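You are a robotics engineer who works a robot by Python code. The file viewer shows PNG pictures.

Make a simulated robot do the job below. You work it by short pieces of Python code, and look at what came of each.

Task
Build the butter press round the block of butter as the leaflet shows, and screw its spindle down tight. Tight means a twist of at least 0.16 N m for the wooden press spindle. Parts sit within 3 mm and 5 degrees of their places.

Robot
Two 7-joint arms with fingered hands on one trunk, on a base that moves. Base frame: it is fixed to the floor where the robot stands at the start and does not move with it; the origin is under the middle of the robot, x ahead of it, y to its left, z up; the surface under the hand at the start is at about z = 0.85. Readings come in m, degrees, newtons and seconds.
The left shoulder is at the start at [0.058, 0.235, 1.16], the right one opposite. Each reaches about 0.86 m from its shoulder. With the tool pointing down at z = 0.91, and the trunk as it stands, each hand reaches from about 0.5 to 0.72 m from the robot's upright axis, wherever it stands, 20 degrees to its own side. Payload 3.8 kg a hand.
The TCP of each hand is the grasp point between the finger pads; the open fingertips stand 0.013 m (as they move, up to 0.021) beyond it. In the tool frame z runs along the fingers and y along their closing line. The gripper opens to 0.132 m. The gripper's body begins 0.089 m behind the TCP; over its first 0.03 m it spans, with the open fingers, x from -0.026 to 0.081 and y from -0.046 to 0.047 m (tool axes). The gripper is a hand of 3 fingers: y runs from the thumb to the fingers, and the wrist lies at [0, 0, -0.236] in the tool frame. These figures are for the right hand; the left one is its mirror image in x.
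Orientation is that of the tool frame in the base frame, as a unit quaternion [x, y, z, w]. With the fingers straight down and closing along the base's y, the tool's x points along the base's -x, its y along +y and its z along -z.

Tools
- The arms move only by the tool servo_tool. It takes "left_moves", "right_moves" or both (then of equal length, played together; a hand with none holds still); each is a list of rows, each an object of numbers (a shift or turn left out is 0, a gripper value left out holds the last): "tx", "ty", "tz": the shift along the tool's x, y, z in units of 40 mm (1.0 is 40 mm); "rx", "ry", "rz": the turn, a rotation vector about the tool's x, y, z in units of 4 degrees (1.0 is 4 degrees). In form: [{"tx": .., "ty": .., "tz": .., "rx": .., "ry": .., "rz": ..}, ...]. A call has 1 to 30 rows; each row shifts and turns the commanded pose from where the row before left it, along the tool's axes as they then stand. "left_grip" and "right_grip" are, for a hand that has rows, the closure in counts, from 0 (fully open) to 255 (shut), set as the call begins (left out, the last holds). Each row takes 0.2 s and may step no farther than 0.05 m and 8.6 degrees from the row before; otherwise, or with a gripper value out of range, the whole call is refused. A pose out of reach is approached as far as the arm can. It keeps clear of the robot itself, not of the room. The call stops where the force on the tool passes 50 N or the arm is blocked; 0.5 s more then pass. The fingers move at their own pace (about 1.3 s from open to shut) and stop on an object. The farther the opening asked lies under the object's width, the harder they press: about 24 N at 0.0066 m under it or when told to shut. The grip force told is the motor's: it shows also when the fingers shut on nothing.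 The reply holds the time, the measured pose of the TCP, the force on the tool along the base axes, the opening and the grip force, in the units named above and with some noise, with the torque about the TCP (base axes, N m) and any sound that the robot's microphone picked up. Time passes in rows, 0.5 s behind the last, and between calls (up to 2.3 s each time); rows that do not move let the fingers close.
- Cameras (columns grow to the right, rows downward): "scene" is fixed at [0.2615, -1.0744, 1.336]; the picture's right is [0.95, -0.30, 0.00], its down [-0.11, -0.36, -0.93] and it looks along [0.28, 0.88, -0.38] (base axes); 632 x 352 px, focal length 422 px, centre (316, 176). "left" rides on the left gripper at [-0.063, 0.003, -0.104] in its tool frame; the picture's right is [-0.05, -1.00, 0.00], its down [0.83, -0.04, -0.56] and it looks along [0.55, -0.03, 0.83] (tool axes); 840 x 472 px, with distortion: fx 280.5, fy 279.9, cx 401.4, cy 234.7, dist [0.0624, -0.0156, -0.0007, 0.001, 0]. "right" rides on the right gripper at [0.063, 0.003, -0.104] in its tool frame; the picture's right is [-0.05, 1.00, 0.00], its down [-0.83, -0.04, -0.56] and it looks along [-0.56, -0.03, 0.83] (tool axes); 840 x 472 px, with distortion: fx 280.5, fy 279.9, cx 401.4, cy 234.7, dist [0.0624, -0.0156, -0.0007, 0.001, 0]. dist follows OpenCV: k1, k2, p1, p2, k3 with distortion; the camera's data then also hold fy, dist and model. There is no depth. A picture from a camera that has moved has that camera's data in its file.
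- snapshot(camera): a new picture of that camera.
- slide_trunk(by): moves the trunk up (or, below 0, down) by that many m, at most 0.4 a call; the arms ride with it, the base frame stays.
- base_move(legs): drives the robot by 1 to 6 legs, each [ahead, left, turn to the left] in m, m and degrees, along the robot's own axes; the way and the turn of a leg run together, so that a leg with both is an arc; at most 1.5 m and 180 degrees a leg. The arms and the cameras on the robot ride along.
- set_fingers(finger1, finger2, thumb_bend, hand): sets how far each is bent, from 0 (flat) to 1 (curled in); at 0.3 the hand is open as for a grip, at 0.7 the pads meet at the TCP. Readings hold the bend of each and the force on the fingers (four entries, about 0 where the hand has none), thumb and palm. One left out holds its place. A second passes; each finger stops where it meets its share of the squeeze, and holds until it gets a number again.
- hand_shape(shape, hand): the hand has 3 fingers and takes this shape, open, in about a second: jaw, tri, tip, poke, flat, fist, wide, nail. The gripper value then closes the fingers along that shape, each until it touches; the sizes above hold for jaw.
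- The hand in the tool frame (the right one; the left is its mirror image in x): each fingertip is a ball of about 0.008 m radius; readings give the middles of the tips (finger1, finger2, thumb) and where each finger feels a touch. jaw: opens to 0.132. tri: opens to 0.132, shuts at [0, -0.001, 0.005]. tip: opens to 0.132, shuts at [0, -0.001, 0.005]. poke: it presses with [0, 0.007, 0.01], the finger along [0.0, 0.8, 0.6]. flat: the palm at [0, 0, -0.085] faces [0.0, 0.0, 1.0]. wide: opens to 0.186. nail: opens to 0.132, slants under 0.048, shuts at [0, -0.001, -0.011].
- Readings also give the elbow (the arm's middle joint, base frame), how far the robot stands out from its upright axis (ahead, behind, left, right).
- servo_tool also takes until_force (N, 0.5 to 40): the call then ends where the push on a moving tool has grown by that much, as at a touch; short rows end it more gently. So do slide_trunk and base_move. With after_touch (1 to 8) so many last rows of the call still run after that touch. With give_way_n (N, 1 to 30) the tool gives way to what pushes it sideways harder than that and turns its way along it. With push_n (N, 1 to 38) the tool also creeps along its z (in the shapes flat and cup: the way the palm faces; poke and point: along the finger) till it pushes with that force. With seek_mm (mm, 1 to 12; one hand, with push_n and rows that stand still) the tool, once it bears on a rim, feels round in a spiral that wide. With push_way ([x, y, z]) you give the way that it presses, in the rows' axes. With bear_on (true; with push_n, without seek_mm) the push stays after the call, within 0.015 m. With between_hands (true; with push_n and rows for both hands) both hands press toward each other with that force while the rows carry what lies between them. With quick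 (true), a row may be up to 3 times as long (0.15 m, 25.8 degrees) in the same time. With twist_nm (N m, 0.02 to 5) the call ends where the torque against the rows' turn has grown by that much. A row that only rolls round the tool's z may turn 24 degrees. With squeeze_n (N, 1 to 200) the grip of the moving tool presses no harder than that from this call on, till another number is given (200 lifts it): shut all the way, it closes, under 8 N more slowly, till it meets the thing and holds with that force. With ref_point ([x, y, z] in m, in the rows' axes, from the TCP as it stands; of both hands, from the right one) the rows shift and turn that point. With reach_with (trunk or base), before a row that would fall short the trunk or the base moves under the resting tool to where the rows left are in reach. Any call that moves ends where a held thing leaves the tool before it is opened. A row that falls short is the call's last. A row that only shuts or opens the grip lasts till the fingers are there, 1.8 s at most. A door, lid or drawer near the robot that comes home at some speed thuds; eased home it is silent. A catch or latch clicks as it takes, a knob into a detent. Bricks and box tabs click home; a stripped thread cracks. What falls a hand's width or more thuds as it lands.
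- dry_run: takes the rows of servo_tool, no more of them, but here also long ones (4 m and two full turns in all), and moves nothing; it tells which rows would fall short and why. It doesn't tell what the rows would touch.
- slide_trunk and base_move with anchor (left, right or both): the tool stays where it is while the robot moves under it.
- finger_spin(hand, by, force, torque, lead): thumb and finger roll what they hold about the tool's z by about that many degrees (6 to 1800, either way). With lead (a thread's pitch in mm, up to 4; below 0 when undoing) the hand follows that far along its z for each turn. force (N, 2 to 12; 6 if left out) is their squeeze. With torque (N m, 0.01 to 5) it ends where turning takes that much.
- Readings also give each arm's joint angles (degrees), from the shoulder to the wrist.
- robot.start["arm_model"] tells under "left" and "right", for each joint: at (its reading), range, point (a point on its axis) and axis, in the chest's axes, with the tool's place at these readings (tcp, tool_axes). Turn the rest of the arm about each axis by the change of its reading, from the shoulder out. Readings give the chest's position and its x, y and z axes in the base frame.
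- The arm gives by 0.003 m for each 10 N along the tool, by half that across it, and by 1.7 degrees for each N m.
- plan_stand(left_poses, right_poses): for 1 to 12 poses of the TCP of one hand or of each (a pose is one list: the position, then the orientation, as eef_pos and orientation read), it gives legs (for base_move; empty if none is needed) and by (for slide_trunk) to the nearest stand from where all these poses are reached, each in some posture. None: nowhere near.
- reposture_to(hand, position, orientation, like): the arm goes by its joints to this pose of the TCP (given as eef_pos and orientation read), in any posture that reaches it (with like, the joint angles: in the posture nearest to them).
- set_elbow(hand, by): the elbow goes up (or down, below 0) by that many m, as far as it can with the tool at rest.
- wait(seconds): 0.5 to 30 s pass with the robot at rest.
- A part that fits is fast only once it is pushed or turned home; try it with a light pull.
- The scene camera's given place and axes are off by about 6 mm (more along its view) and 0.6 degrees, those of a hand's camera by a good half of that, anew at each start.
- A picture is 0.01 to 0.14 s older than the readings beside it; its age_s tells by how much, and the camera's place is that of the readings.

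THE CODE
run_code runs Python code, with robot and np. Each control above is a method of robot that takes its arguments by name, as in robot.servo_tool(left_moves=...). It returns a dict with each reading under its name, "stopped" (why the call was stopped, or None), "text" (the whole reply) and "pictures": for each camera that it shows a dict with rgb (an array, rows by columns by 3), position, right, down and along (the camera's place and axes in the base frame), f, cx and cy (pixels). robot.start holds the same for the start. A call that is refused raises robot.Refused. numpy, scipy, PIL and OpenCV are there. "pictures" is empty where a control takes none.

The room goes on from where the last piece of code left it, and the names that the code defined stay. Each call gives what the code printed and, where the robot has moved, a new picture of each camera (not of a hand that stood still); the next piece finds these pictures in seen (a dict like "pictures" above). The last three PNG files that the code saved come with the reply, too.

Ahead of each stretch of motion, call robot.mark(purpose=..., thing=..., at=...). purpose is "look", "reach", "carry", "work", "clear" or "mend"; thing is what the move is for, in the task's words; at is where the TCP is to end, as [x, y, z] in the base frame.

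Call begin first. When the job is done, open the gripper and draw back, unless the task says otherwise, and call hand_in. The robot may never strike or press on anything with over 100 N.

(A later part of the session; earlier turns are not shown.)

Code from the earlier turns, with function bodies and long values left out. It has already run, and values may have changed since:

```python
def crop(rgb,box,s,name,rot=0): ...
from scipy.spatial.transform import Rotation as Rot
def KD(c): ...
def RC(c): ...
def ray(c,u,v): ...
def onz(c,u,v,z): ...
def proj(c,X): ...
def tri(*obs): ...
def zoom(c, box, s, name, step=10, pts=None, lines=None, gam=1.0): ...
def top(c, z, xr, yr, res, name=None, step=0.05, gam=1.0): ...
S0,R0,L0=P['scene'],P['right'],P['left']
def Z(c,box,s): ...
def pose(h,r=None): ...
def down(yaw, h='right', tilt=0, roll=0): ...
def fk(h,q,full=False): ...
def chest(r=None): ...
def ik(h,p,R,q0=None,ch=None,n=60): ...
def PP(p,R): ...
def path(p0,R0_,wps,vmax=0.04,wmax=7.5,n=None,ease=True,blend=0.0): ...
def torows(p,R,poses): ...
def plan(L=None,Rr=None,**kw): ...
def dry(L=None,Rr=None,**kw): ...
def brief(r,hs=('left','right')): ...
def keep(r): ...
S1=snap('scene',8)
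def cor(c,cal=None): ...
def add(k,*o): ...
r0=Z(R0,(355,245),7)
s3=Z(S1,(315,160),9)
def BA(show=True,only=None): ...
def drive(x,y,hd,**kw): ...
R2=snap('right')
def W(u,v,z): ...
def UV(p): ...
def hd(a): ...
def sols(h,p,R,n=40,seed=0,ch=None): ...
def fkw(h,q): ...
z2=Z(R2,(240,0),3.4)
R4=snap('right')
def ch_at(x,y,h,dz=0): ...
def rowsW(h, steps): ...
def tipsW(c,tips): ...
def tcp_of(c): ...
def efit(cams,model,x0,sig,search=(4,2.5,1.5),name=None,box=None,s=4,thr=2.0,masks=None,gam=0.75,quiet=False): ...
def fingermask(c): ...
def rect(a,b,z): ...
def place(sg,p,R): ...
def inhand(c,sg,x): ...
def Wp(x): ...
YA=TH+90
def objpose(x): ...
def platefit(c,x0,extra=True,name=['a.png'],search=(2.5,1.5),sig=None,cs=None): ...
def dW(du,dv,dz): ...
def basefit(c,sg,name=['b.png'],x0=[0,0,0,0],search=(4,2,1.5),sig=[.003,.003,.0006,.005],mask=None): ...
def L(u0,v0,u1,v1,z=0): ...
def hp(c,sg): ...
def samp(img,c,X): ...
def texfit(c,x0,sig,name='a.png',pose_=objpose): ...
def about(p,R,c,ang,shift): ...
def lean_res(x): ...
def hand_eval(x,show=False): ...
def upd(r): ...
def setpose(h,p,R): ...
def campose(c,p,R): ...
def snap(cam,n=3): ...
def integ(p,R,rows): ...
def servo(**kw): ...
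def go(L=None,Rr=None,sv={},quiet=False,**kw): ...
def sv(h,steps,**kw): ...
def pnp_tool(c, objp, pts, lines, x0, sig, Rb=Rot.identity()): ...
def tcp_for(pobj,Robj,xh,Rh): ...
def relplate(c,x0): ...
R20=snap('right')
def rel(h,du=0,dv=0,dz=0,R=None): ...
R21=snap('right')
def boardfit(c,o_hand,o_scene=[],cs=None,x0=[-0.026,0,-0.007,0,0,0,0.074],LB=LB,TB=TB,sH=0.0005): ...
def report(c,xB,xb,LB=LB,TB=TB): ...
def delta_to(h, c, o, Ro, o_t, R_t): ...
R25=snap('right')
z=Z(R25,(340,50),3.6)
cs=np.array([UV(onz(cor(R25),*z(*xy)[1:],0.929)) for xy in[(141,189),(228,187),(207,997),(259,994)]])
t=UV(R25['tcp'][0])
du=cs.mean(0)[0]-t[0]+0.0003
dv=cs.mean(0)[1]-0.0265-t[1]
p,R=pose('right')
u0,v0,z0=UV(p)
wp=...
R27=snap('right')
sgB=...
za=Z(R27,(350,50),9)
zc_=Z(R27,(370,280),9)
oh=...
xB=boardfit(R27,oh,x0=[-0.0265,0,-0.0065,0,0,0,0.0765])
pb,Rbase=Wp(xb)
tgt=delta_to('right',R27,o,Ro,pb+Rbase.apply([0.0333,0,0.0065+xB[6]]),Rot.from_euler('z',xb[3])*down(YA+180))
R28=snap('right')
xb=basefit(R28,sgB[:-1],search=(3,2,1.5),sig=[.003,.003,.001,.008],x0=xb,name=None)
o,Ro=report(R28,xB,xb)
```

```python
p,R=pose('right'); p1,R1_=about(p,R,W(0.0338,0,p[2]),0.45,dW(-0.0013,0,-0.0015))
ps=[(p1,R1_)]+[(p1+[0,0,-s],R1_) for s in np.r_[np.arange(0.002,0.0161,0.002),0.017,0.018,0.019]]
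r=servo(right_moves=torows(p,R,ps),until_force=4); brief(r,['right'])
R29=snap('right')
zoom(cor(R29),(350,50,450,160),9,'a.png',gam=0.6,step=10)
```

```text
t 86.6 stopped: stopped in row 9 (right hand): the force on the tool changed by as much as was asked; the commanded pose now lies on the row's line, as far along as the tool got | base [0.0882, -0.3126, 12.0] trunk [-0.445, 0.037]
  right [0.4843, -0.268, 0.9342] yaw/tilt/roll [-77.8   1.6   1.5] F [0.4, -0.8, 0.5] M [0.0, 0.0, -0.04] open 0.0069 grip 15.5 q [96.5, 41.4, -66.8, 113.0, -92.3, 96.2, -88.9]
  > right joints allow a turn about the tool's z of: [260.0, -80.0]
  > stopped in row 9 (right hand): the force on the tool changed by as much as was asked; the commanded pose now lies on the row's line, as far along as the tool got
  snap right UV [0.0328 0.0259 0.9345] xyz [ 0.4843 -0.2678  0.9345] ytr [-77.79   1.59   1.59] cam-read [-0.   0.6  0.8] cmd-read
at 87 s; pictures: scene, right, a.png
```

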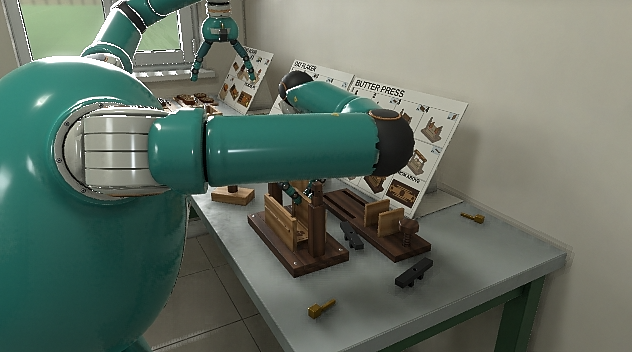

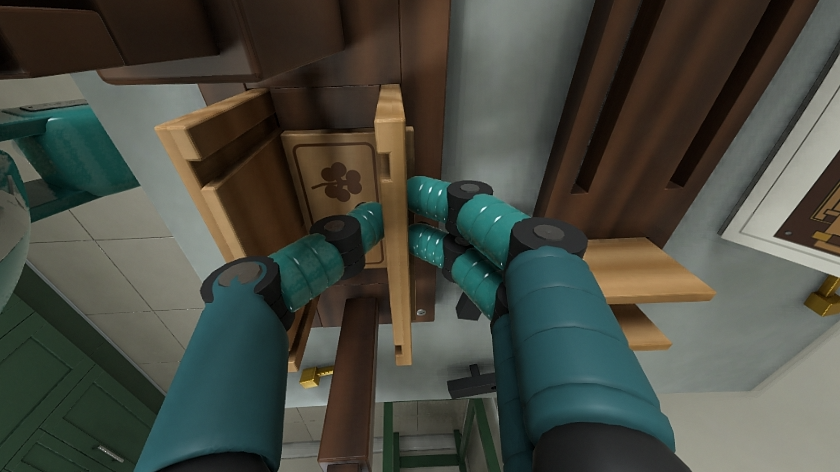

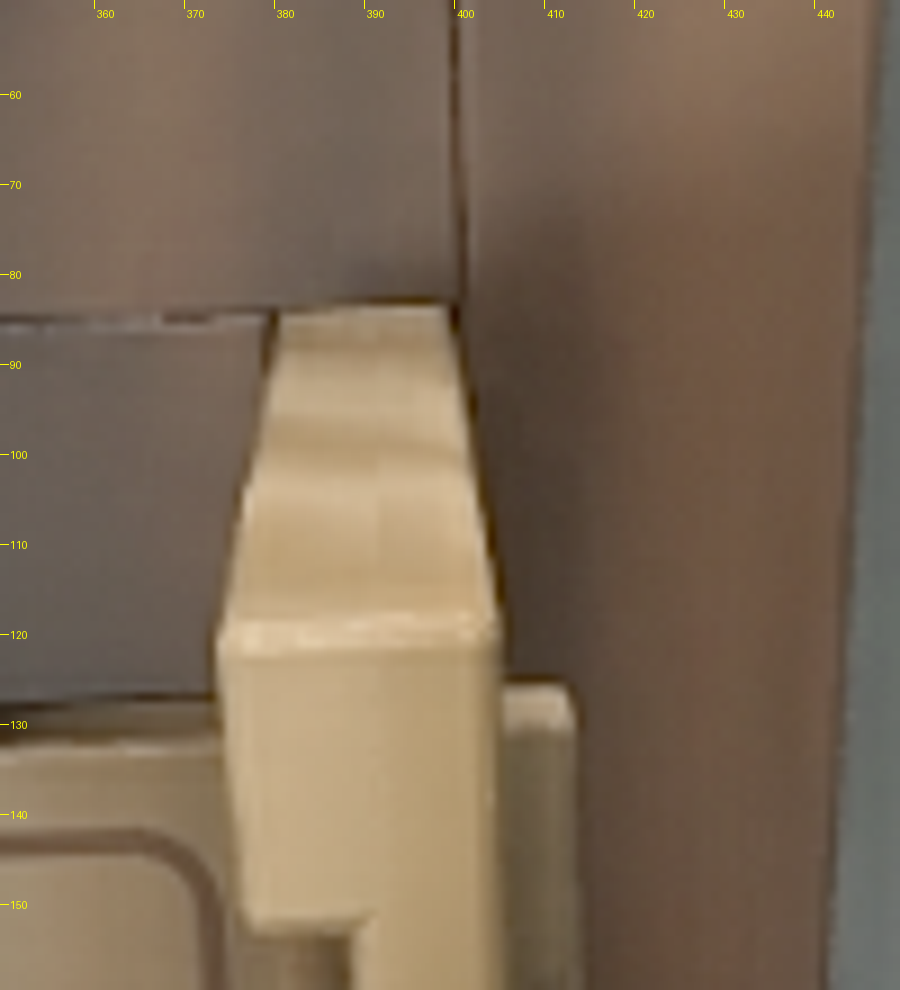

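```python
robot.mark(purpose='clear',thing='second long side',at=W(0.033,0.026,0.975).tolist())
r=sv('right',[[0,0,0]],grip=208)
robot.mark(purpose='reach',thing='first end board',at=W(0.1855,-0.045,0.918).tolist())
p,R=pose('right'); u0,v0,z0=UV(p)
wp=[(W(u0,v0,0.962),R),(W(0.07,0.01,0.98),down(YA+180)),(W(0.1855,-0.045,0.965),down(YA+180))]
r=go(Rr=wp,blend=1,vmax=0.035)
r=upd(robot.hand_shape(shape='tip',hand='right')); brief(r,['right']); print(r['right_fingertips'],r['right_bend'])
R30=snap('right');S30=snap('scene')
```

```text
t 87.8 stopped: None | base [0.0882, -0.3126, 12.0] trunk [-0.445, 0.037]
  right [0.4843, -0.268, 0.934] yaw/tilt/roll [-77.8   1.6   1.5] F [0.7, 0.7, 0.4] M [-0.01, 0.0, -0.01] open 0.0245 grip 0.1 q [96.5, 41.4, -66.9, 113.0, -92.3, 96.2, -88.8]
  > right joints allow a turn about the tool's z of: [260.0, -80.0]
   UV [0.0328 0.0258 0.9343] tips [[0.0113, 0.0181, 0.0056], [-0.0114, 0.0198, 0.0063], [-0.0001, -0.021, 0.0041]] ff [0.0, 0.0, 0.1, 0.0, 0.0, 0.1]
t 89.6 stopped: None | base [0.0882, -0.3126, 12.0] trunk [-0.445, 0.037]
  right [0.6474, -0.3074, 0.9639] yaw/tilt/roll [-78.2   0.3   0.1] F [-0.5, -1.1, 0.0] M [-0.06, 0.04, 0.03] open 0.0249 grip 0.0 q [98.4, 44.6, -64.3, 81.5, -91.1, 97.3, -122.2]
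  > right joints allow a turn about the tool's z of: [290.0, -50.0]
t 90.5 stopped: None | base [0.0882, -0.3126, 12.0] trunk [-0.445, 0.037]
  right [0.6472, -0.3073, 0.9642] yaw/tilt/roll [-78.2   0.3   0.1] F [-0.4, 0.1, 0.4] M [-0.02, 0.01, 0.0] open 0.1239 grip 0.1 q [98.4, 44.6, -64.3, 81.7, -91.2, 97.3, -122.0]
[[0.012, 0.0723, 0.0057], [-0.0124, 0.0707, 0.0063], [0.0003, -0.0727, 0.0043]] [0.31, 0.32, 0.32]
  snap right UV [ 0.1847 -0.0452  0.9646] xyz [ 0.6474 -0.3069  0.9646] ytr [-78.2    0.29   0.11] cam-read [-0.3  1.   0.9] cmd-read [0.7 0.5 0.5]
at 91 s; pictures: scene, right
```

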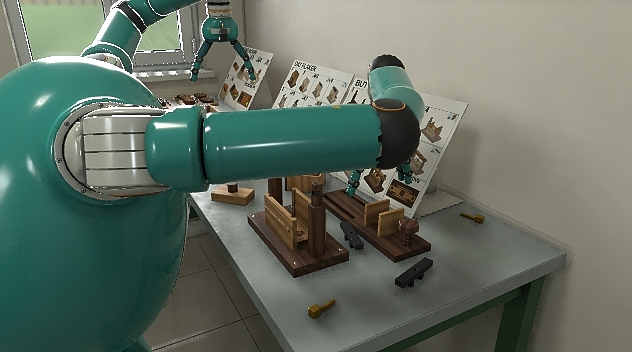

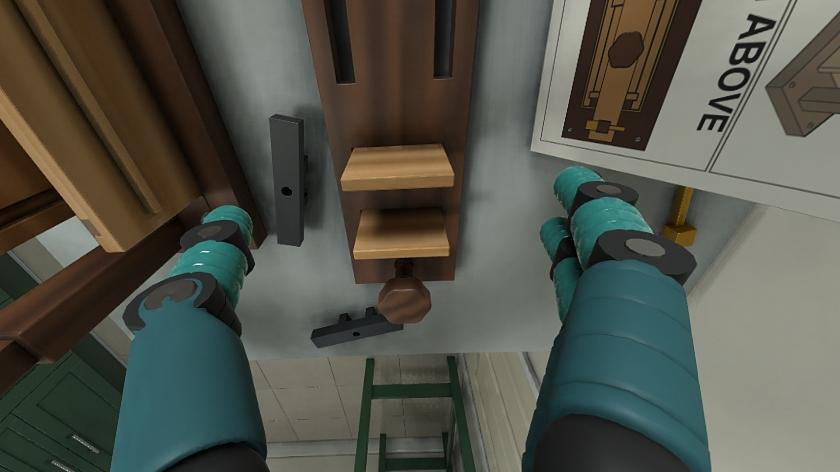

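```python
zoom(cor(R30),(325,130,475,335),5.5,'a.png',gam=0.8,step=10)
r=sv('right',[[0,0,-0.004]]*3,grip=105)
print(r['right_bend'])
```

```text
t 91.7 stopped: None | base [0.0882, -0.3126, 12.0] trunk [-0.445, 0.037]
  right [0.6489, -0.3067, 0.9543] yaw/tilt/roll [-78.2   0.3   0.1] F [-0.5, 0.0, 0.5] M [0.0, 0.0, 0.01] open 0.0853 grip 6.9 q [97.5, 44.4, -64.8, 81.6, -91.9, 96.2, -122.3]
  > right joints allow a turn about the tool's z of: [290.0, -50.0]
   UV [ 0.1855 -0.0453  0.9532] tips [[0.0118, 0.048, 0.0046], [-0.0119, 0.0477, 0.0053], [0.0004, -0.0522, 0.0035]] ff [0.0, 0.0, 0.0, 0.0, 0.0, 0.0]
[0.46, 0.46, 0.43]
at 92 s; pictures: scene, right, a.png
```

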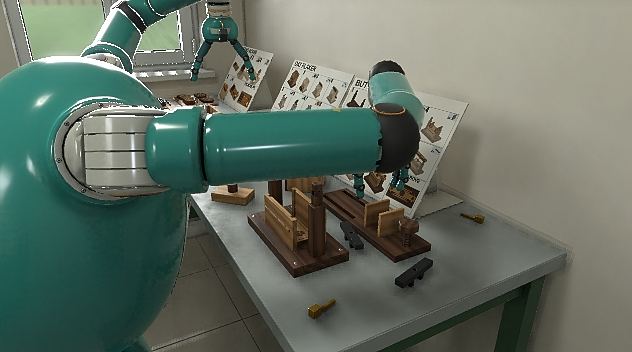

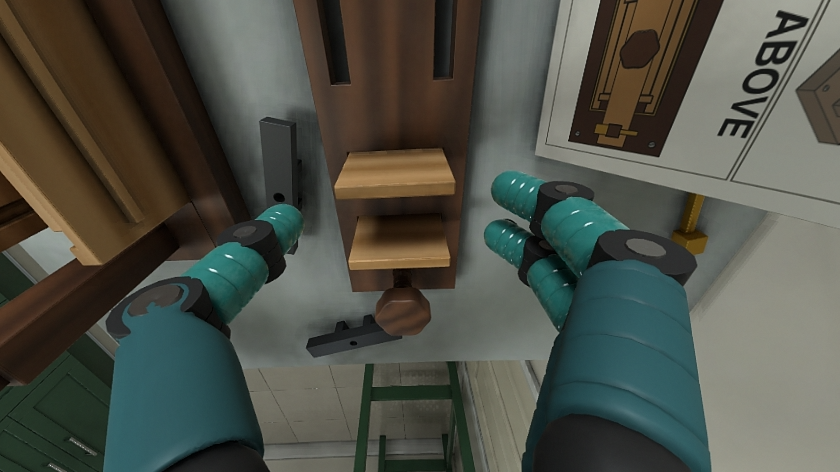

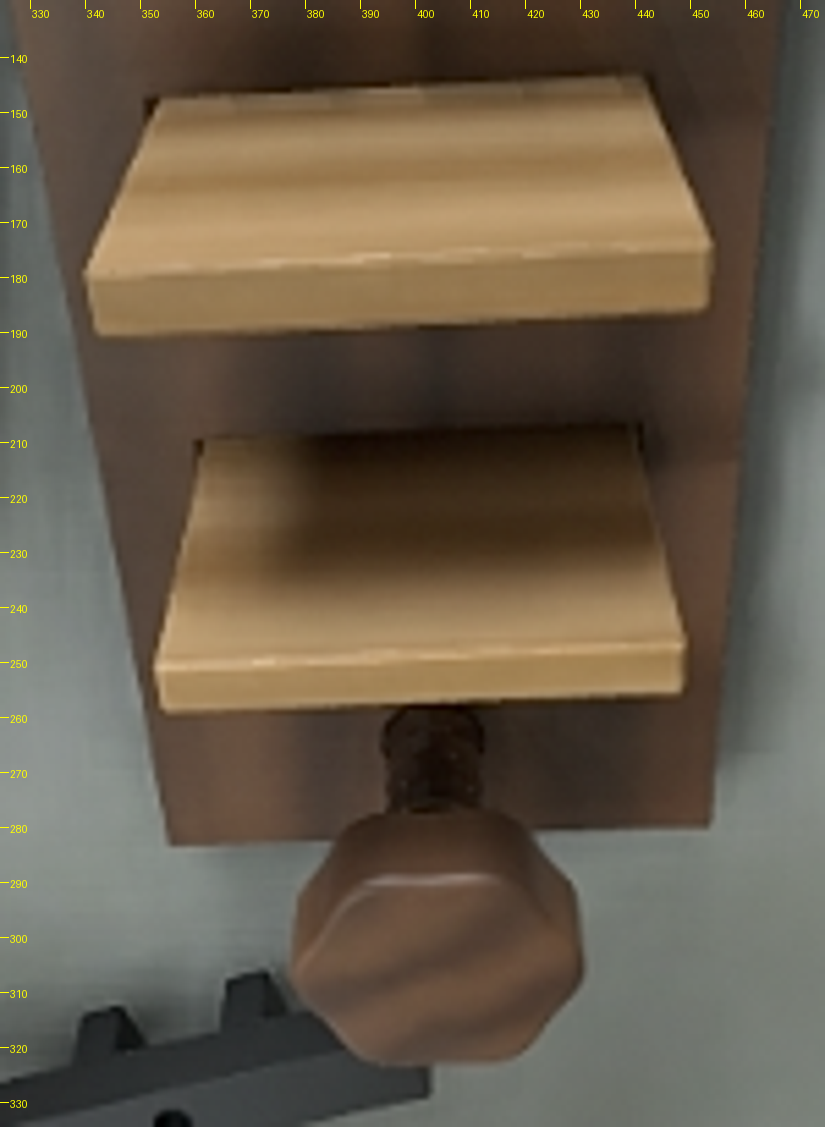

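```python
z30=Z(R30,(325,130),5.5)
E1=np.array([UV(onz(cor(R30),*z30(*xy)[1:],0.9194)) for xy in[(84,273),(713,241),(710,307),(98,337)]]); E2=np.array([UV(onz(cor(R30),*z30(*xy)[1:],0.9194)) for xy in[(154,664),(686,640),(684,692),(163,712)]])
print(E1,E1.mean(0)); print(E2,E2.mean(0))
print('slot level',[UV(onz(cor(R30),*z30(*xy)[1:],0.865)) for xy in[(160,100),(645,76)]])
X,e=tri((cor(R30),*z30(437,970)[1:]),(cor(S1),*s3(847,570)[1:]),(cor(R0),*r0(612,483)[1:]),(cor(R2),*z2(640,97)[1:])); print('knob top',UV(X),e); KN=X
print([UV(onz(cor(R30),*z30(*xy)[1:],X[2])) for xy in[(365,882),(490,877),(560,930),(584,990),(520,1060),(385,1065),(305,1005),(295,960)]])
def intool(c,u,v,x):
    c=cor(c); p,R=c['tcp']; o,d=ray(c,u,v); o=R.inv().apply(o-p); d=R.inv().apply(d); return o+d*(x-o[0])/d[0]
for nm,c,pts in[('0.005',R21,[(336,224),(245,271),(468,187),(545,232),(311,230),(204,285)]),('0.030',R20,[(305,227),(213,275),(505,188),(587,237),(280,233),(168,290)]),('0.074',R4,[(258,232),(160,298),(558,188),(641,247),(230,238),(111,318)])]:
    print(nm,[intool(c,*uv,x) for uv,x in zip(pts,[0.010,0.013,0.022,0.025,0.009,0.012])])
```

```text
[[ 0.1531 -0.043   0.9194]
 [ 0.2161 -0.0426  0.9194]
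 [ 0.2162 -0.0496  0.9194]
 [ 0.1534 -0.05    0.9194]] [ 0.1847 -0.0463  0.9194]
[[ 0.1531 -0.0923  0.9194]
 [ 0.2159 -0.0918  0.9194]
 [ 0.2161 -0.0996  0.9194]
 [ 0.1531 -0.0996  0.9194]] [ 0.1845 -0.0958  0.9194]
slot level [array([ 0.1535, -0.0421,  0.865 ]), array([ 0.2159, -0.042 ,  0.865 ])]
knob top [ 0.1848 -0.1508  0.9168] [array([0.6, 1.1]), array([-0.1,  0.3]), array([-0.1, -0.3]), array([0.5, 0.9])]
[array([ 0.1754, -0.132 ,  0.9168]), array([ 0.1922, -0.1319,  0.9168]), array([ 0.2015, -0.1424,  0.9168]), array([ 0.2049, -0.1545,  0.9168]), array([ 0.1957, -0.1691,  0.9168]), array([ 0.1759, -0.1693,  0.9168]), array([ 0.1653, -0.1558,  0.9168]), array([ 0.1647, -0.1465,  0.9168])]
0.005 [array([ 0.01  , -0.0208, -0.0154]), array([ 0.013 , -0.0392, -0.0432]), array([ 0.022 ,  0.0253, -0.0154]), array([ 0.025 ,  0.0357, -0.0481]), array([ 0.009 , -0.0295, -0.0172]), array([ 0.012 , -0.0483, -0.0469])]
0.030 [array([ 0.01  , -0.0315, -0.0166]), array([ 0.013 , -0.0471, -0.0443]), array([ 0.022 ,  0.0366, -0.0176]), array([ 0.025 ,  0.0433, -0.0506]), array([ 0.009 , -0.04  , -0.0184]), array([ 0.012 , -0.0565, -0.0482])]
0.074 [array([ 0.01  , -0.0477, -0.0188]), array([ 0.013 , -0.0558, -0.0523]), array([ 0.022 ,  0.0522, -0.0199]), array([ 0.025 ,  0.0515, -0.0552]), array([ 0.009 , -0.0569, -0.0204]), array([ 0.012 , -0.0639, -0.0569])]
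at 92 s; pictures: none, as the robot has not moved
```

```python
R31=snap('right',1)
Rg=down(YA+180+8.6); mid=np.array([-0.006,-0.0005,0.0045])
pg=W(0.1847,-0.0463,0.9124)-Rg.apply(mid)
r=go(Rr=[(pg+[0,0,0.018],Rg),(pg,Rg)],vmax=0.012,wmax=4,sv=dict(squeeze_n=8)); print(r['right_fingertips'],r['right_bend'])
R31=snap('right')
zoom(cor(R31),(270,120,550,290),5,'a.png',gam=0.8,step=10)
```

```text
snap right UV [ 0.1858 -0.0454  0.9538] xyz [ 0.6485 -0.3068  0.9538] ytr [-78.22   0.28   0.16] cam-read [-0.5 -0.4 -0.1] cmd-read [-0.7 -0.  -1.1]
t 93.2 stopped: None | base [0.0882, -0.3126, 12.0] trunk [-0.445, 0.037]
  right [0.6456, -0.3016, 0.9179] yaw/tilt/roll [-69.6   0.3   0.1] F [-0.4, 0.6, 0.5] M [0.0, 0.02, -0.02] open 0.0777 grip 0.0 q [94.7, 43.0, -66.4, 81.7, -94.2, 93.0, -130.4]
  > right joints allow a turn about the tool's z of: [310.0, -40.0]
[[0.0124, 0.0465, 0.0052], [-0.0123, 0.0456, 0.0046], [-0.0011, -0.0483, 0.0038]] [0.47, 0.47, 0.47]
  snap right UV [ 0.1842 -0.0397  0.9174] xyz [ 0.6458 -0.3016  0.9174] ytr [-69.6    0.27   0.11] cam-read [ 0.3  0.9 -0.9] cmd-read [ 0.3 -0.4 -0.7]
at 93 s; pictures: scene, right, a.png
```

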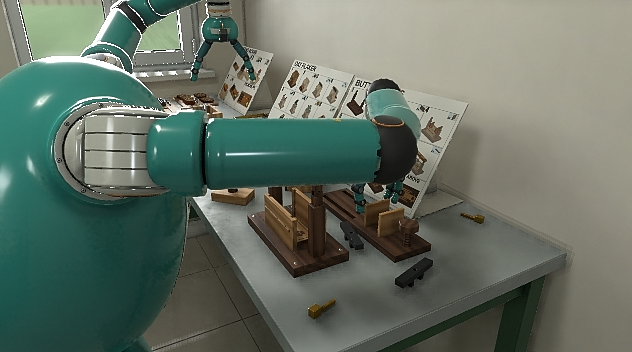

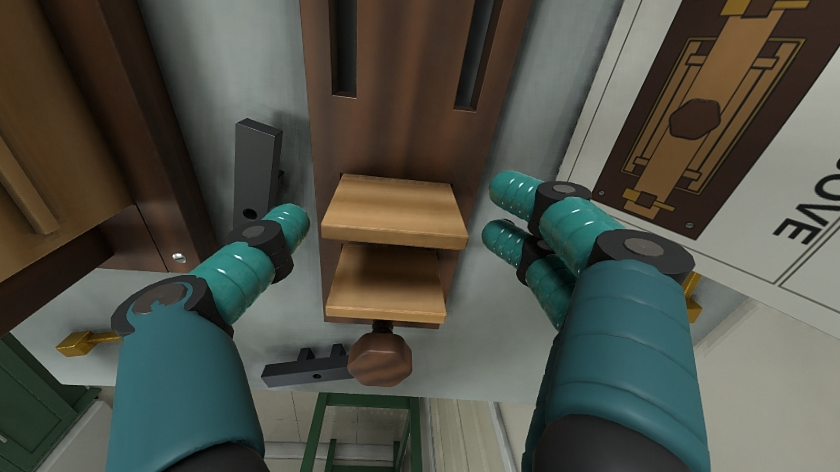

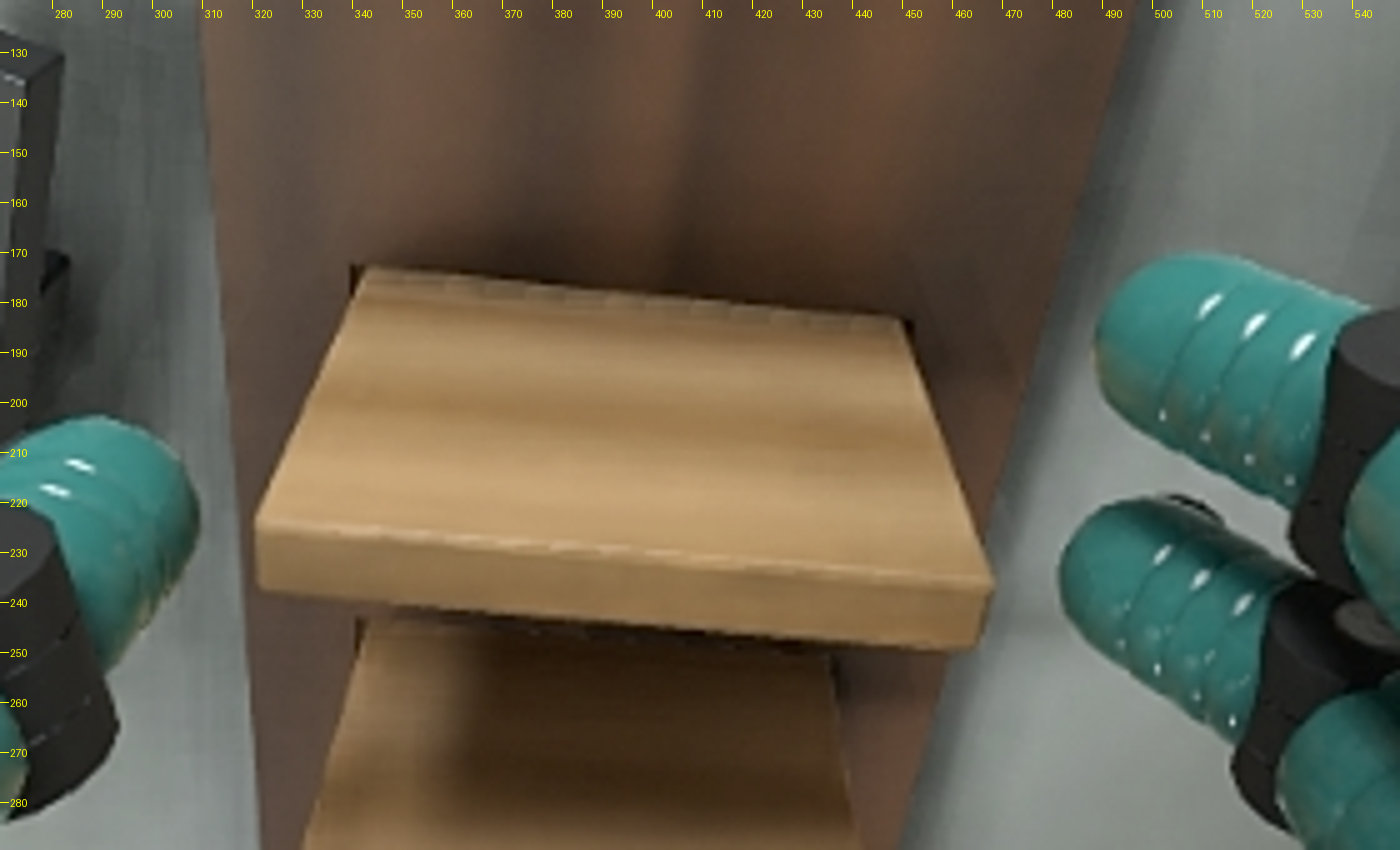

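```python
z31=Z(R31,(270,120),5)
p,R=R31['tcp']
P=np.array([R.inv().apply(onz(cor(R31),*z31(*xy)[1:],0.9194)-p) for xy in[(254,522),(260,589),(994,582),(978,650)]]); print(P,'\nedge mids',P[:2].mean(0),P[2:].mean(0))
def intoolz(c,u,v,z):
    c=cor(c); p,R=c['tcp']; o,d=ray(c,u,v); o=R.inv().apply(o-p); d=R.inv().apply(d); return o+d*(z-o[2])/d[2]
print('thumb',intoolz(R31,*z31(108,507)[1:],0.004),'f2',intoolz(R31,*z31(1140,577)[1:],0.005),'f1',intoolz(R31,*z31(1190,347)[1:],0.005))
```

```text
[[ 0.0023 -0.0312 -0.002 ]
 [-0.0044 -0.0321 -0.002 ]
 [-0.0068  0.0305 -0.0019]
 [-0.0141  0.0297 -0.0018]] 
edge mids [-0.001  -0.0317 -0.002 ] [-0.0105  0.0301 -0.0018]
thumb [ 0.0009 -0.0456  0.004 ] f2 [-0.0116  0.0453  0.005 ] f1 [0.0109 0.0461 0.005 ]
at 93 s; pictures: none, as the robot has not moved
```

```python
r=upd(robot.set_fingers(finger2=0.56,thumb_bend=0.56,hand='right')); brief(r,['right']); print(r['right_fingertips'],r['right_bend'],r['right_finger forces'],r.get('right_touch'))
R32=snap('right')
```

```text
t 94.3 stopped: None | base [0.0882, -0.3126, 11.9] trunk [-0.445, 0.037]
  right [0.6448, -0.3031, 0.9189] yaw/tilt/roll [-69.6   0.2   0.1] F [-3.6, -0.6, 1.9] M [-0.03, 0.09, -0.02] open 0.0677 grip 5.9 q [94.8, 43.1, -66.4, 81.7, -94.0, 93.1, -130.4]
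[[0.0124, 0.0465, 0.0052], [-0.012, 0.0404, 0.0053], [-0.0007, -0.035, 0.0039]] [0.47, 0.5, 0.54] [0.0, 4.1, 0.1, 0.0, 6.8, 0.1] [None, [-0.0107, 0.0354, 0.0049], [-0.0008, -0.0274, 0.0049]]
  snap right UV [ 0.1837 -0.0406  0.9183] xyz [ 0.6455 -0.3025  0.9183] ytr [-69.61   0.26   0.12] cam-read [1.3 0.6 0.5] cmd-read [ 1.1  1.1 -1.7]
at 94 s; pictures: scene, right
```

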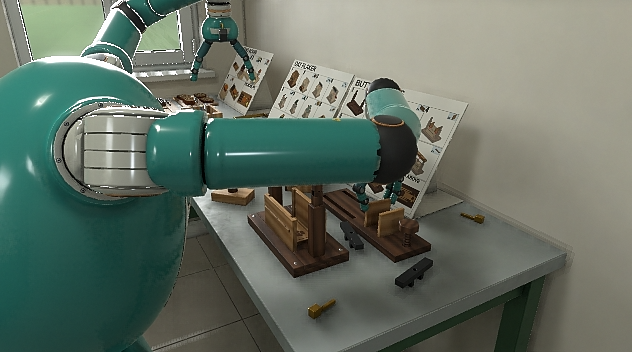

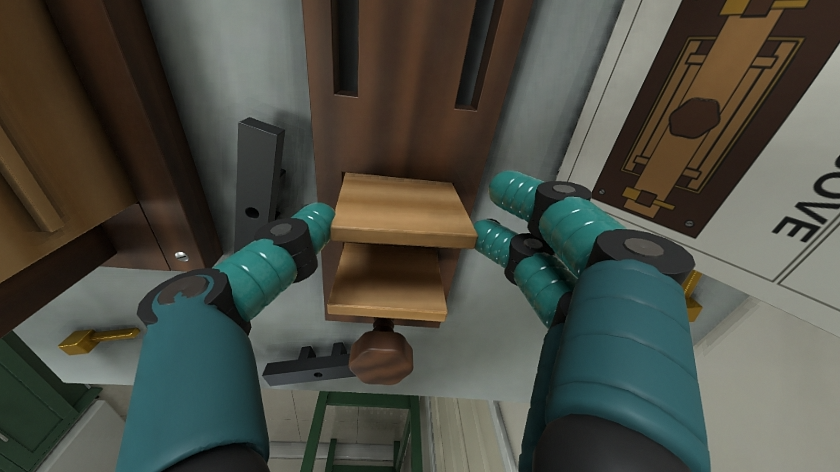

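```python
robot.mark(purpose='carry',thing='first end board',at=W(-0.003,-0.049,0.955).tolist())
r=sv('right',[dW(-0.0025,0,0.0005),dW(-0.001,0,0.004),dW(0,0,0.008),dW(0,0,0.014),dW(-0.004,0,0.02),dW(-0.01,0,0.02)])
R33=snap('right')
zoom(cor(R33),(290,130,530,280),5.8,'a.png',gam=0.8,step=10)
```

```text
t 96.0 stopped: None | base [0.0882, -0.3126, 12.0] trunk [-0.445, 0.037]
  right [0.6331, -0.3055, 0.9843] yaw/tilt/roll [-69.6   0.2   0.3] F [0.5, -0.8, 0.0] M [-0.02, 0.03, 0.0] open 0.066 grip 5.7 q [99.7, 45.9, -63.3, 85.1, -89.4, 98.9, -127.7]
  > right joints allow a turn about the tool's z of: [300.0, -40.0]
   UV [ 0.1709 -0.041   0.9843] tips [[0.0124, 0.0465, 0.0052], [-0.0118, 0.0419, 0.0051], [-0.0001, -0.0323, 0.0041]] ff [0.1, 5.0, 0.1, 0.0, 5.0, 0.1]
  snap right UV [ 0.1703 -0.0409  0.9843] xyz [ 0.6325 -0.3055  0.9843] ytr [-69.69   0.22   0.25] cam-read [-1.8 -0.1  0. ] cmd-read
at 96 s; pictures: scene, right, a.png
```

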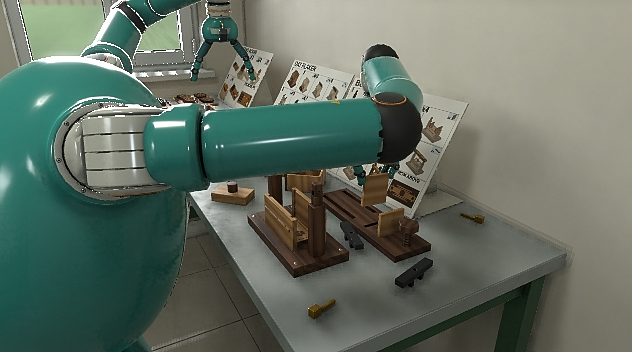

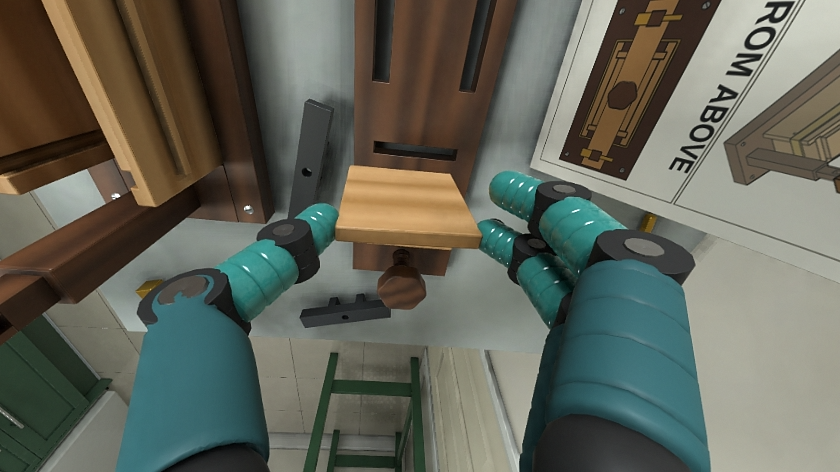

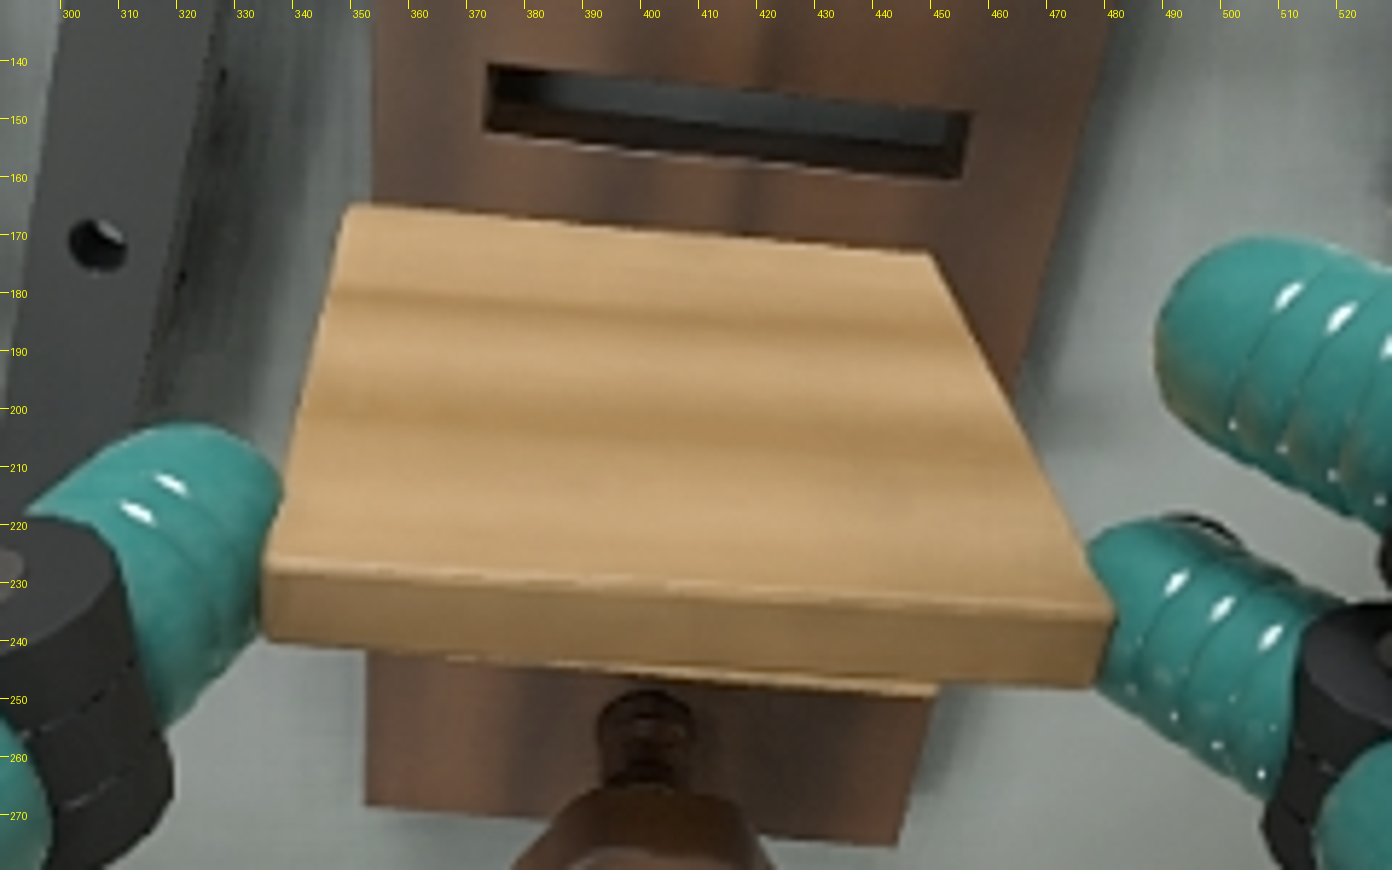

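```python
def endfit(c,pts,x0):
    z=pts
    ob=[(np.array(k)*[0.0036,0.0315,0.069],uv) for k,uv in pts]
    return pnp_tool(c,None,ob,[],np.array(x0,float),[.003,.004,.002,.08,.05,.05])
z=Z(R33,(290,130),5.8)
xE,RE=endfit(R33,[((1,-1,0),z(264,566)),((1,1,0),z(1115,611)),((-1,-1,0),z(264,640)),((-1,1,0),z(1094,688)),((1,-1,1),z(347,204)),((1,1,1),z(934,255))],[-0.0065,0.004,-0.002,0.07,0,0.15])
def endpose(u,v,ztop,yaw,xE,RE):
    return tcp_for(W(u,v,ztop),down(yaw),xE,RE)
w_end=endpose(0,-0.0547,0.941+0.069+0.008,YA+180,xE,RE); print(UV(w_end[0]),(w_end[1]*down(0).inv()).as_euler('ZYX',degrees=True))
w_mid=endpose(0.09,-0.047,0.941+0.069+0.018,YA+180,xE,RE)
dry(Rr=[w_mid,w_end],blend=1,vmax=0.025)
```

```text
in tool [-0.0068  0.0054 -0.0015] [3.4278 1.0695 9.1072] res [-0.3 -0.7  0.4  0.2  0.1  0.7 -0.3 -0.   0.4  0.1 -0.4 -0.3]
[-0.0063 -0.0489  1.016 ] [-69.3286  -1.3362   3.3291]
rows {'right_moves': 9} every row is in reach
right fingertips at the last pose, as now bent (base frame): [[0.498, -0.32, 1.013], [0.502, -0.345, 1.013], [0.427, -0.36, 1.01]]
right my ik [100.9  57.9 -58.1 128.1 -78.9  99.3 -95.2] 0.0
at 96 s; pictures: scene
```

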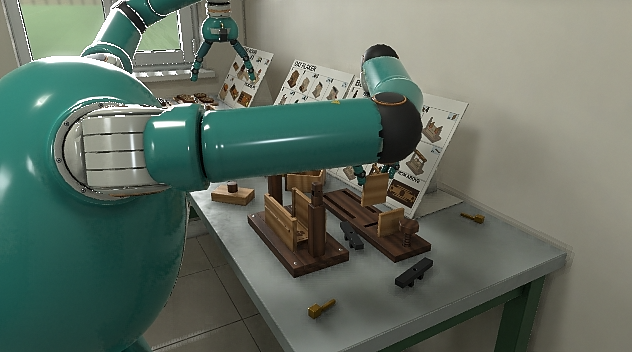

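```python
r=go(Rr=[w_mid,w_end],blend=1,vmax=0.025)
R34=snap('right')
zoom(cor(R34),(310,0,500,260),4.4,'a.png',gam=0.8,step=10)
zoom(cor(R34),(320,130,380,190),14,'b.png',gam=0.8,step=10)
zoom(cor(R34),(420,140,480,200),14,'c.png',gam=0.8,step=10)
```

```text
t 98.3 stopped: None | base [0.0882, -0.3126, 12.0] trunk [-0.445, 0.037]
  right [0.4574, -0.3469, 1.0148] yaw/tilt/roll [-69.6   1.5   3.1] F [0.1, -0.6, -0.3] M [-0.02, 0.0, 0.01] open 0.066 grip 5.6 q [103.2, 58.6, -61.2, 128.4, -78.2, 96.8, -94.7]
  > right joints allow a turn about the tool's z of: [270.0, -80.0]
  snap right UV [-0.0098 -0.0464  1.0146] xyz [ 0.4571 -0.3471  1.0146] ytr [-69.59   1.42   3.1 ] cam-read [-0.8 -0.5 -0.6] cmd-read
at 98 s; pictures: scene, right, a.png, b.png, c.png
```

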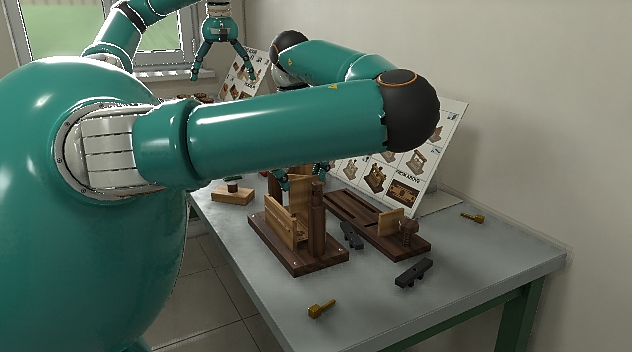

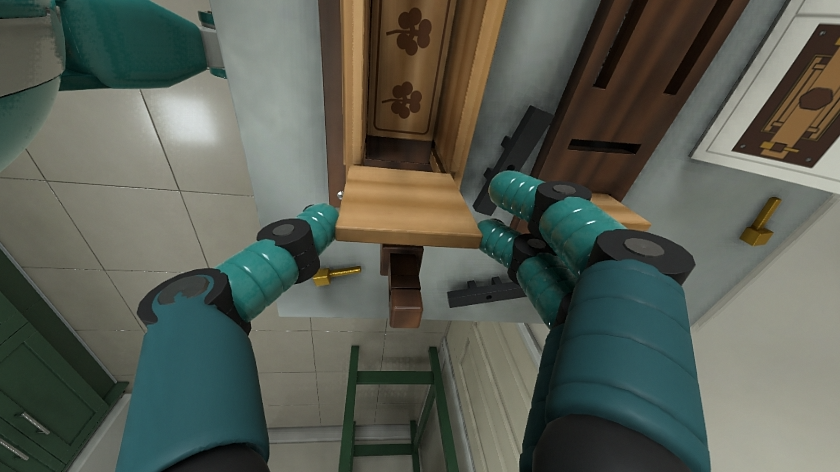

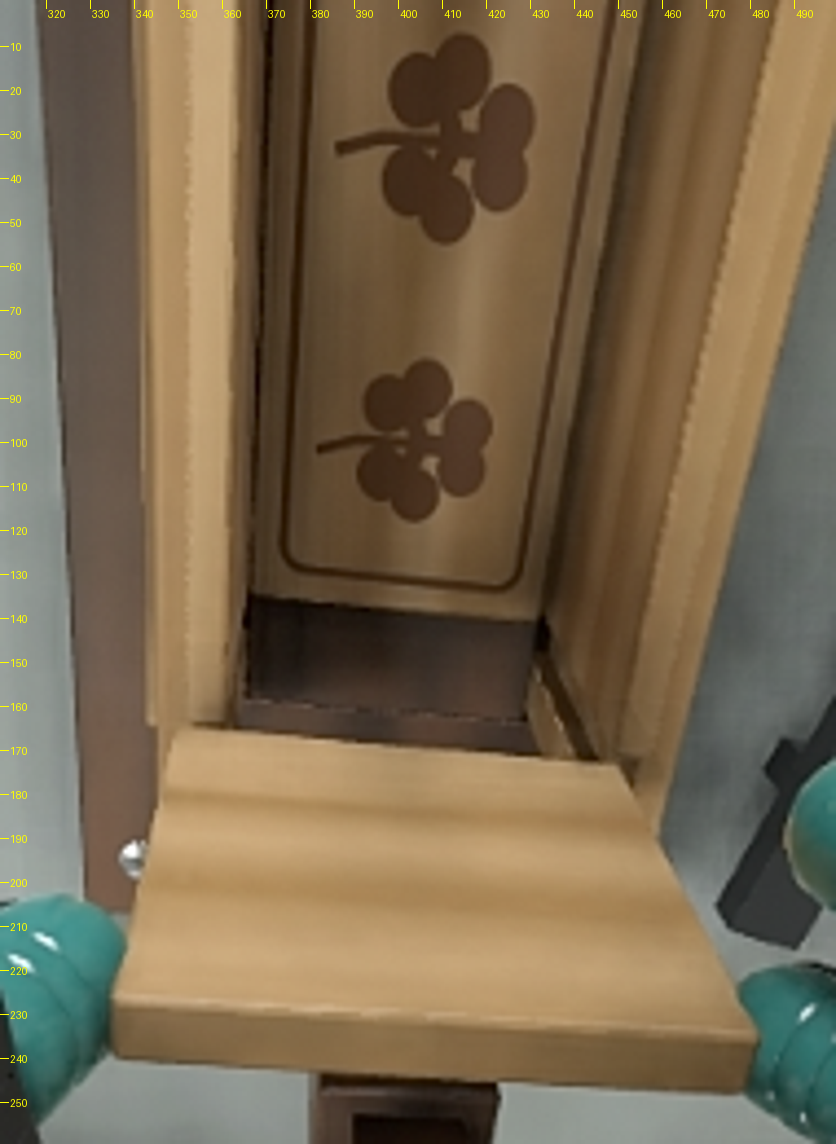

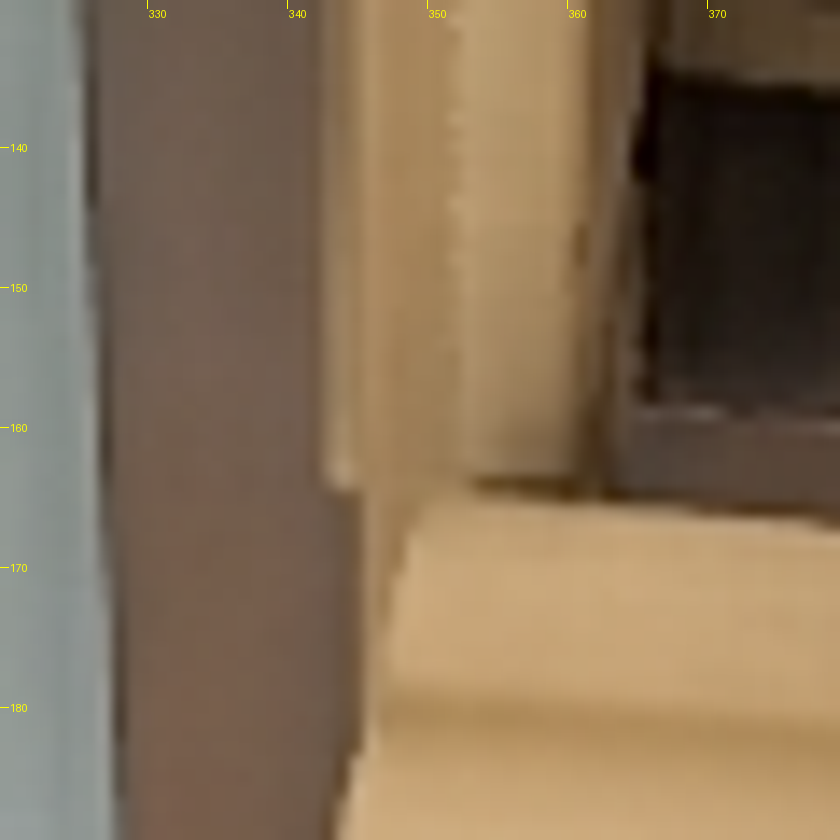

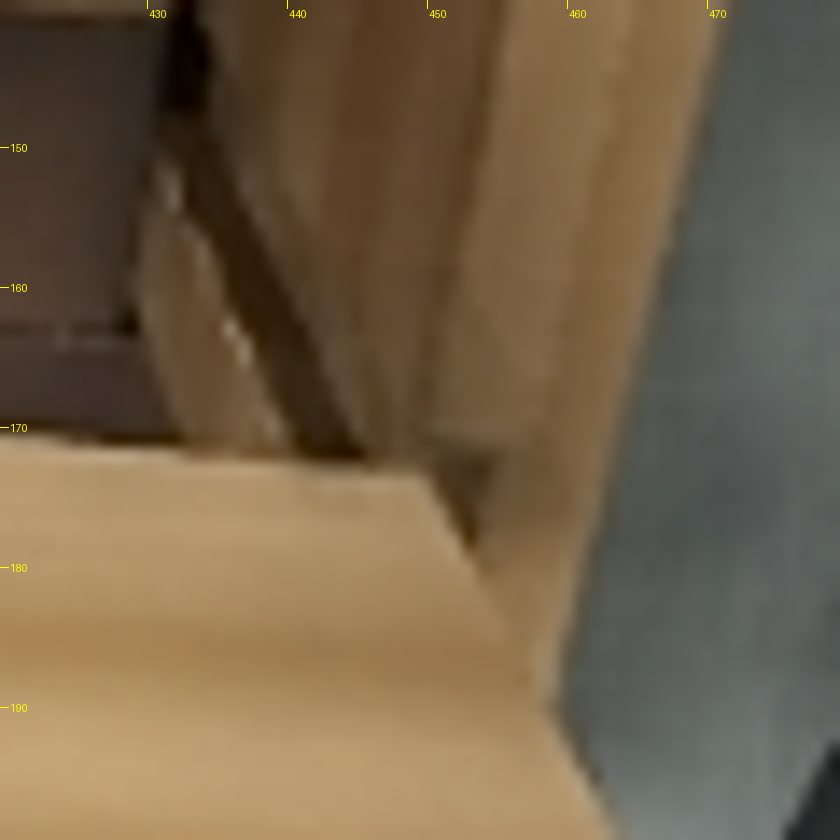

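```python
def endreport(c,xE,RE):
    p,R=c['tcp']; o=p+R.apply(xE[:3]); Ro=R*RE
    for k in[(1,-1,1),(1,1,1),(1,-1,0),(1,1,0)]: print(k,UV(o+Ro.apply(np.array(k)*[0.0036,0.0315,0.069])))
    return o,Ro
o,Ro=endreport(R34,xE,RE)
for nm,uv in dict(Ffloor=(353,163.4),Fin=(361.5,163.8),Fout=(345.3,163),Bfloor=(457.6,171.3),Bin=(449.5,170.7),Bout=(463.5,172),Fin0=(362.5,10),Fout0=(342.5,10),Bin0=(481.5,10),Bout0=(498,15)).items(): print(nm,UV(onz(cor(R34),*uv,0.941)))
print('block edge',UV(onz(cor(R34),366,158.7,0.872)),UV(onz(cor(R34),428,163.5,0.872)))
```

```text
(1, -1, 1) [-0.0352 -0.0486  0.9477]
(1, 1, 1) [ 0.0278 -0.0489  0.9474]
(1, -1, 0) [-0.035  -0.0485  1.0167]
(1, 1, 0) [ 0.028  -0.0488  1.0164]
Ffloor [-0.0338 -0.0501  0.941 ]
Fin [-0.0285 -0.0499  0.941 ]
Fout [-0.0386 -0.0503  0.941 ]
Bfloor [ 0.0343 -0.0497  0.941 ]
Bin [ 0.0288 -0.0497  0.941 ]
Bout [ 0.0383 -0.0499  0.941 ]
Fin0 [-0.0295  0.0247  0.941 ]
Fout0 [-0.0388  0.0236  0.941 ]
Bin0 [0.0271 0.0307 0.941 ]
Bout0 [0.0357 0.0296 0.941 ]
block edge [-0.0281 -0.0714  0.872 ] [ 0.0273 -0.071   0.872 ]
at 98 s; pictures: none, as the robot has not moved
```

```python
r=sv('right',[dW(0.0025,-0.0015,-0.002),dW(0.0014,-0.0008,-0.0025)])
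R35=snap('right')
zoom(cor(R35),(320,135,480,205),9,'a.png',gam=0.8,step=10)
o,Ro=endreport(R35,xE,RE)
```

```text
t 99.1 stopped: None | base [0.0882, -0.3126, 12.0] trunk [-0.445, 0.037]
  right [0.4614, -0.3503, 1.0105] yaw/tilt/roll [-69.6   1.4   3. ] F [0.1, -0.3, 0.2] M [-0.03, 0.0, 0.0] open 0.066 grip 4.9 q [102.5, 59.1, -61.4, 127.9, -78.9, 96.7, -96.0]
  > right joints allow a turn about the tool's z of: [270.0, -70.0]
   UV [-0.006  -0.0492  1.0102] tips [[0.0124, 0.0465, 0.0052], [-0.0118, 0.0419, 0.0051], [-0.0001, -0.0323, 0.0041]] ff [0.1, 5.0, 0.1, 0.0, 5.0, 0.1]
  snap right UV [-0.0058 -0.0496  1.0103] xyz [ 0.4617 -0.3495  1.0103] ytr [-69.57   1.39   2.96] cam-read [ 1.6  1.7 -0.2] cmd-read [ 0.   1.2 -0.3]
(1, -1, 1) [-0.0314 -0.0519  0.9435]
(1, 1, 1) [ 0.0316 -0.0521  0.9431]
(1, -1, 0) [-0.0309 -0.0517  1.0125]
(1, 1, 0) [ 0.0321 -0.052   1.0121]
at 99 s; pictures: scene, right, a.png
```

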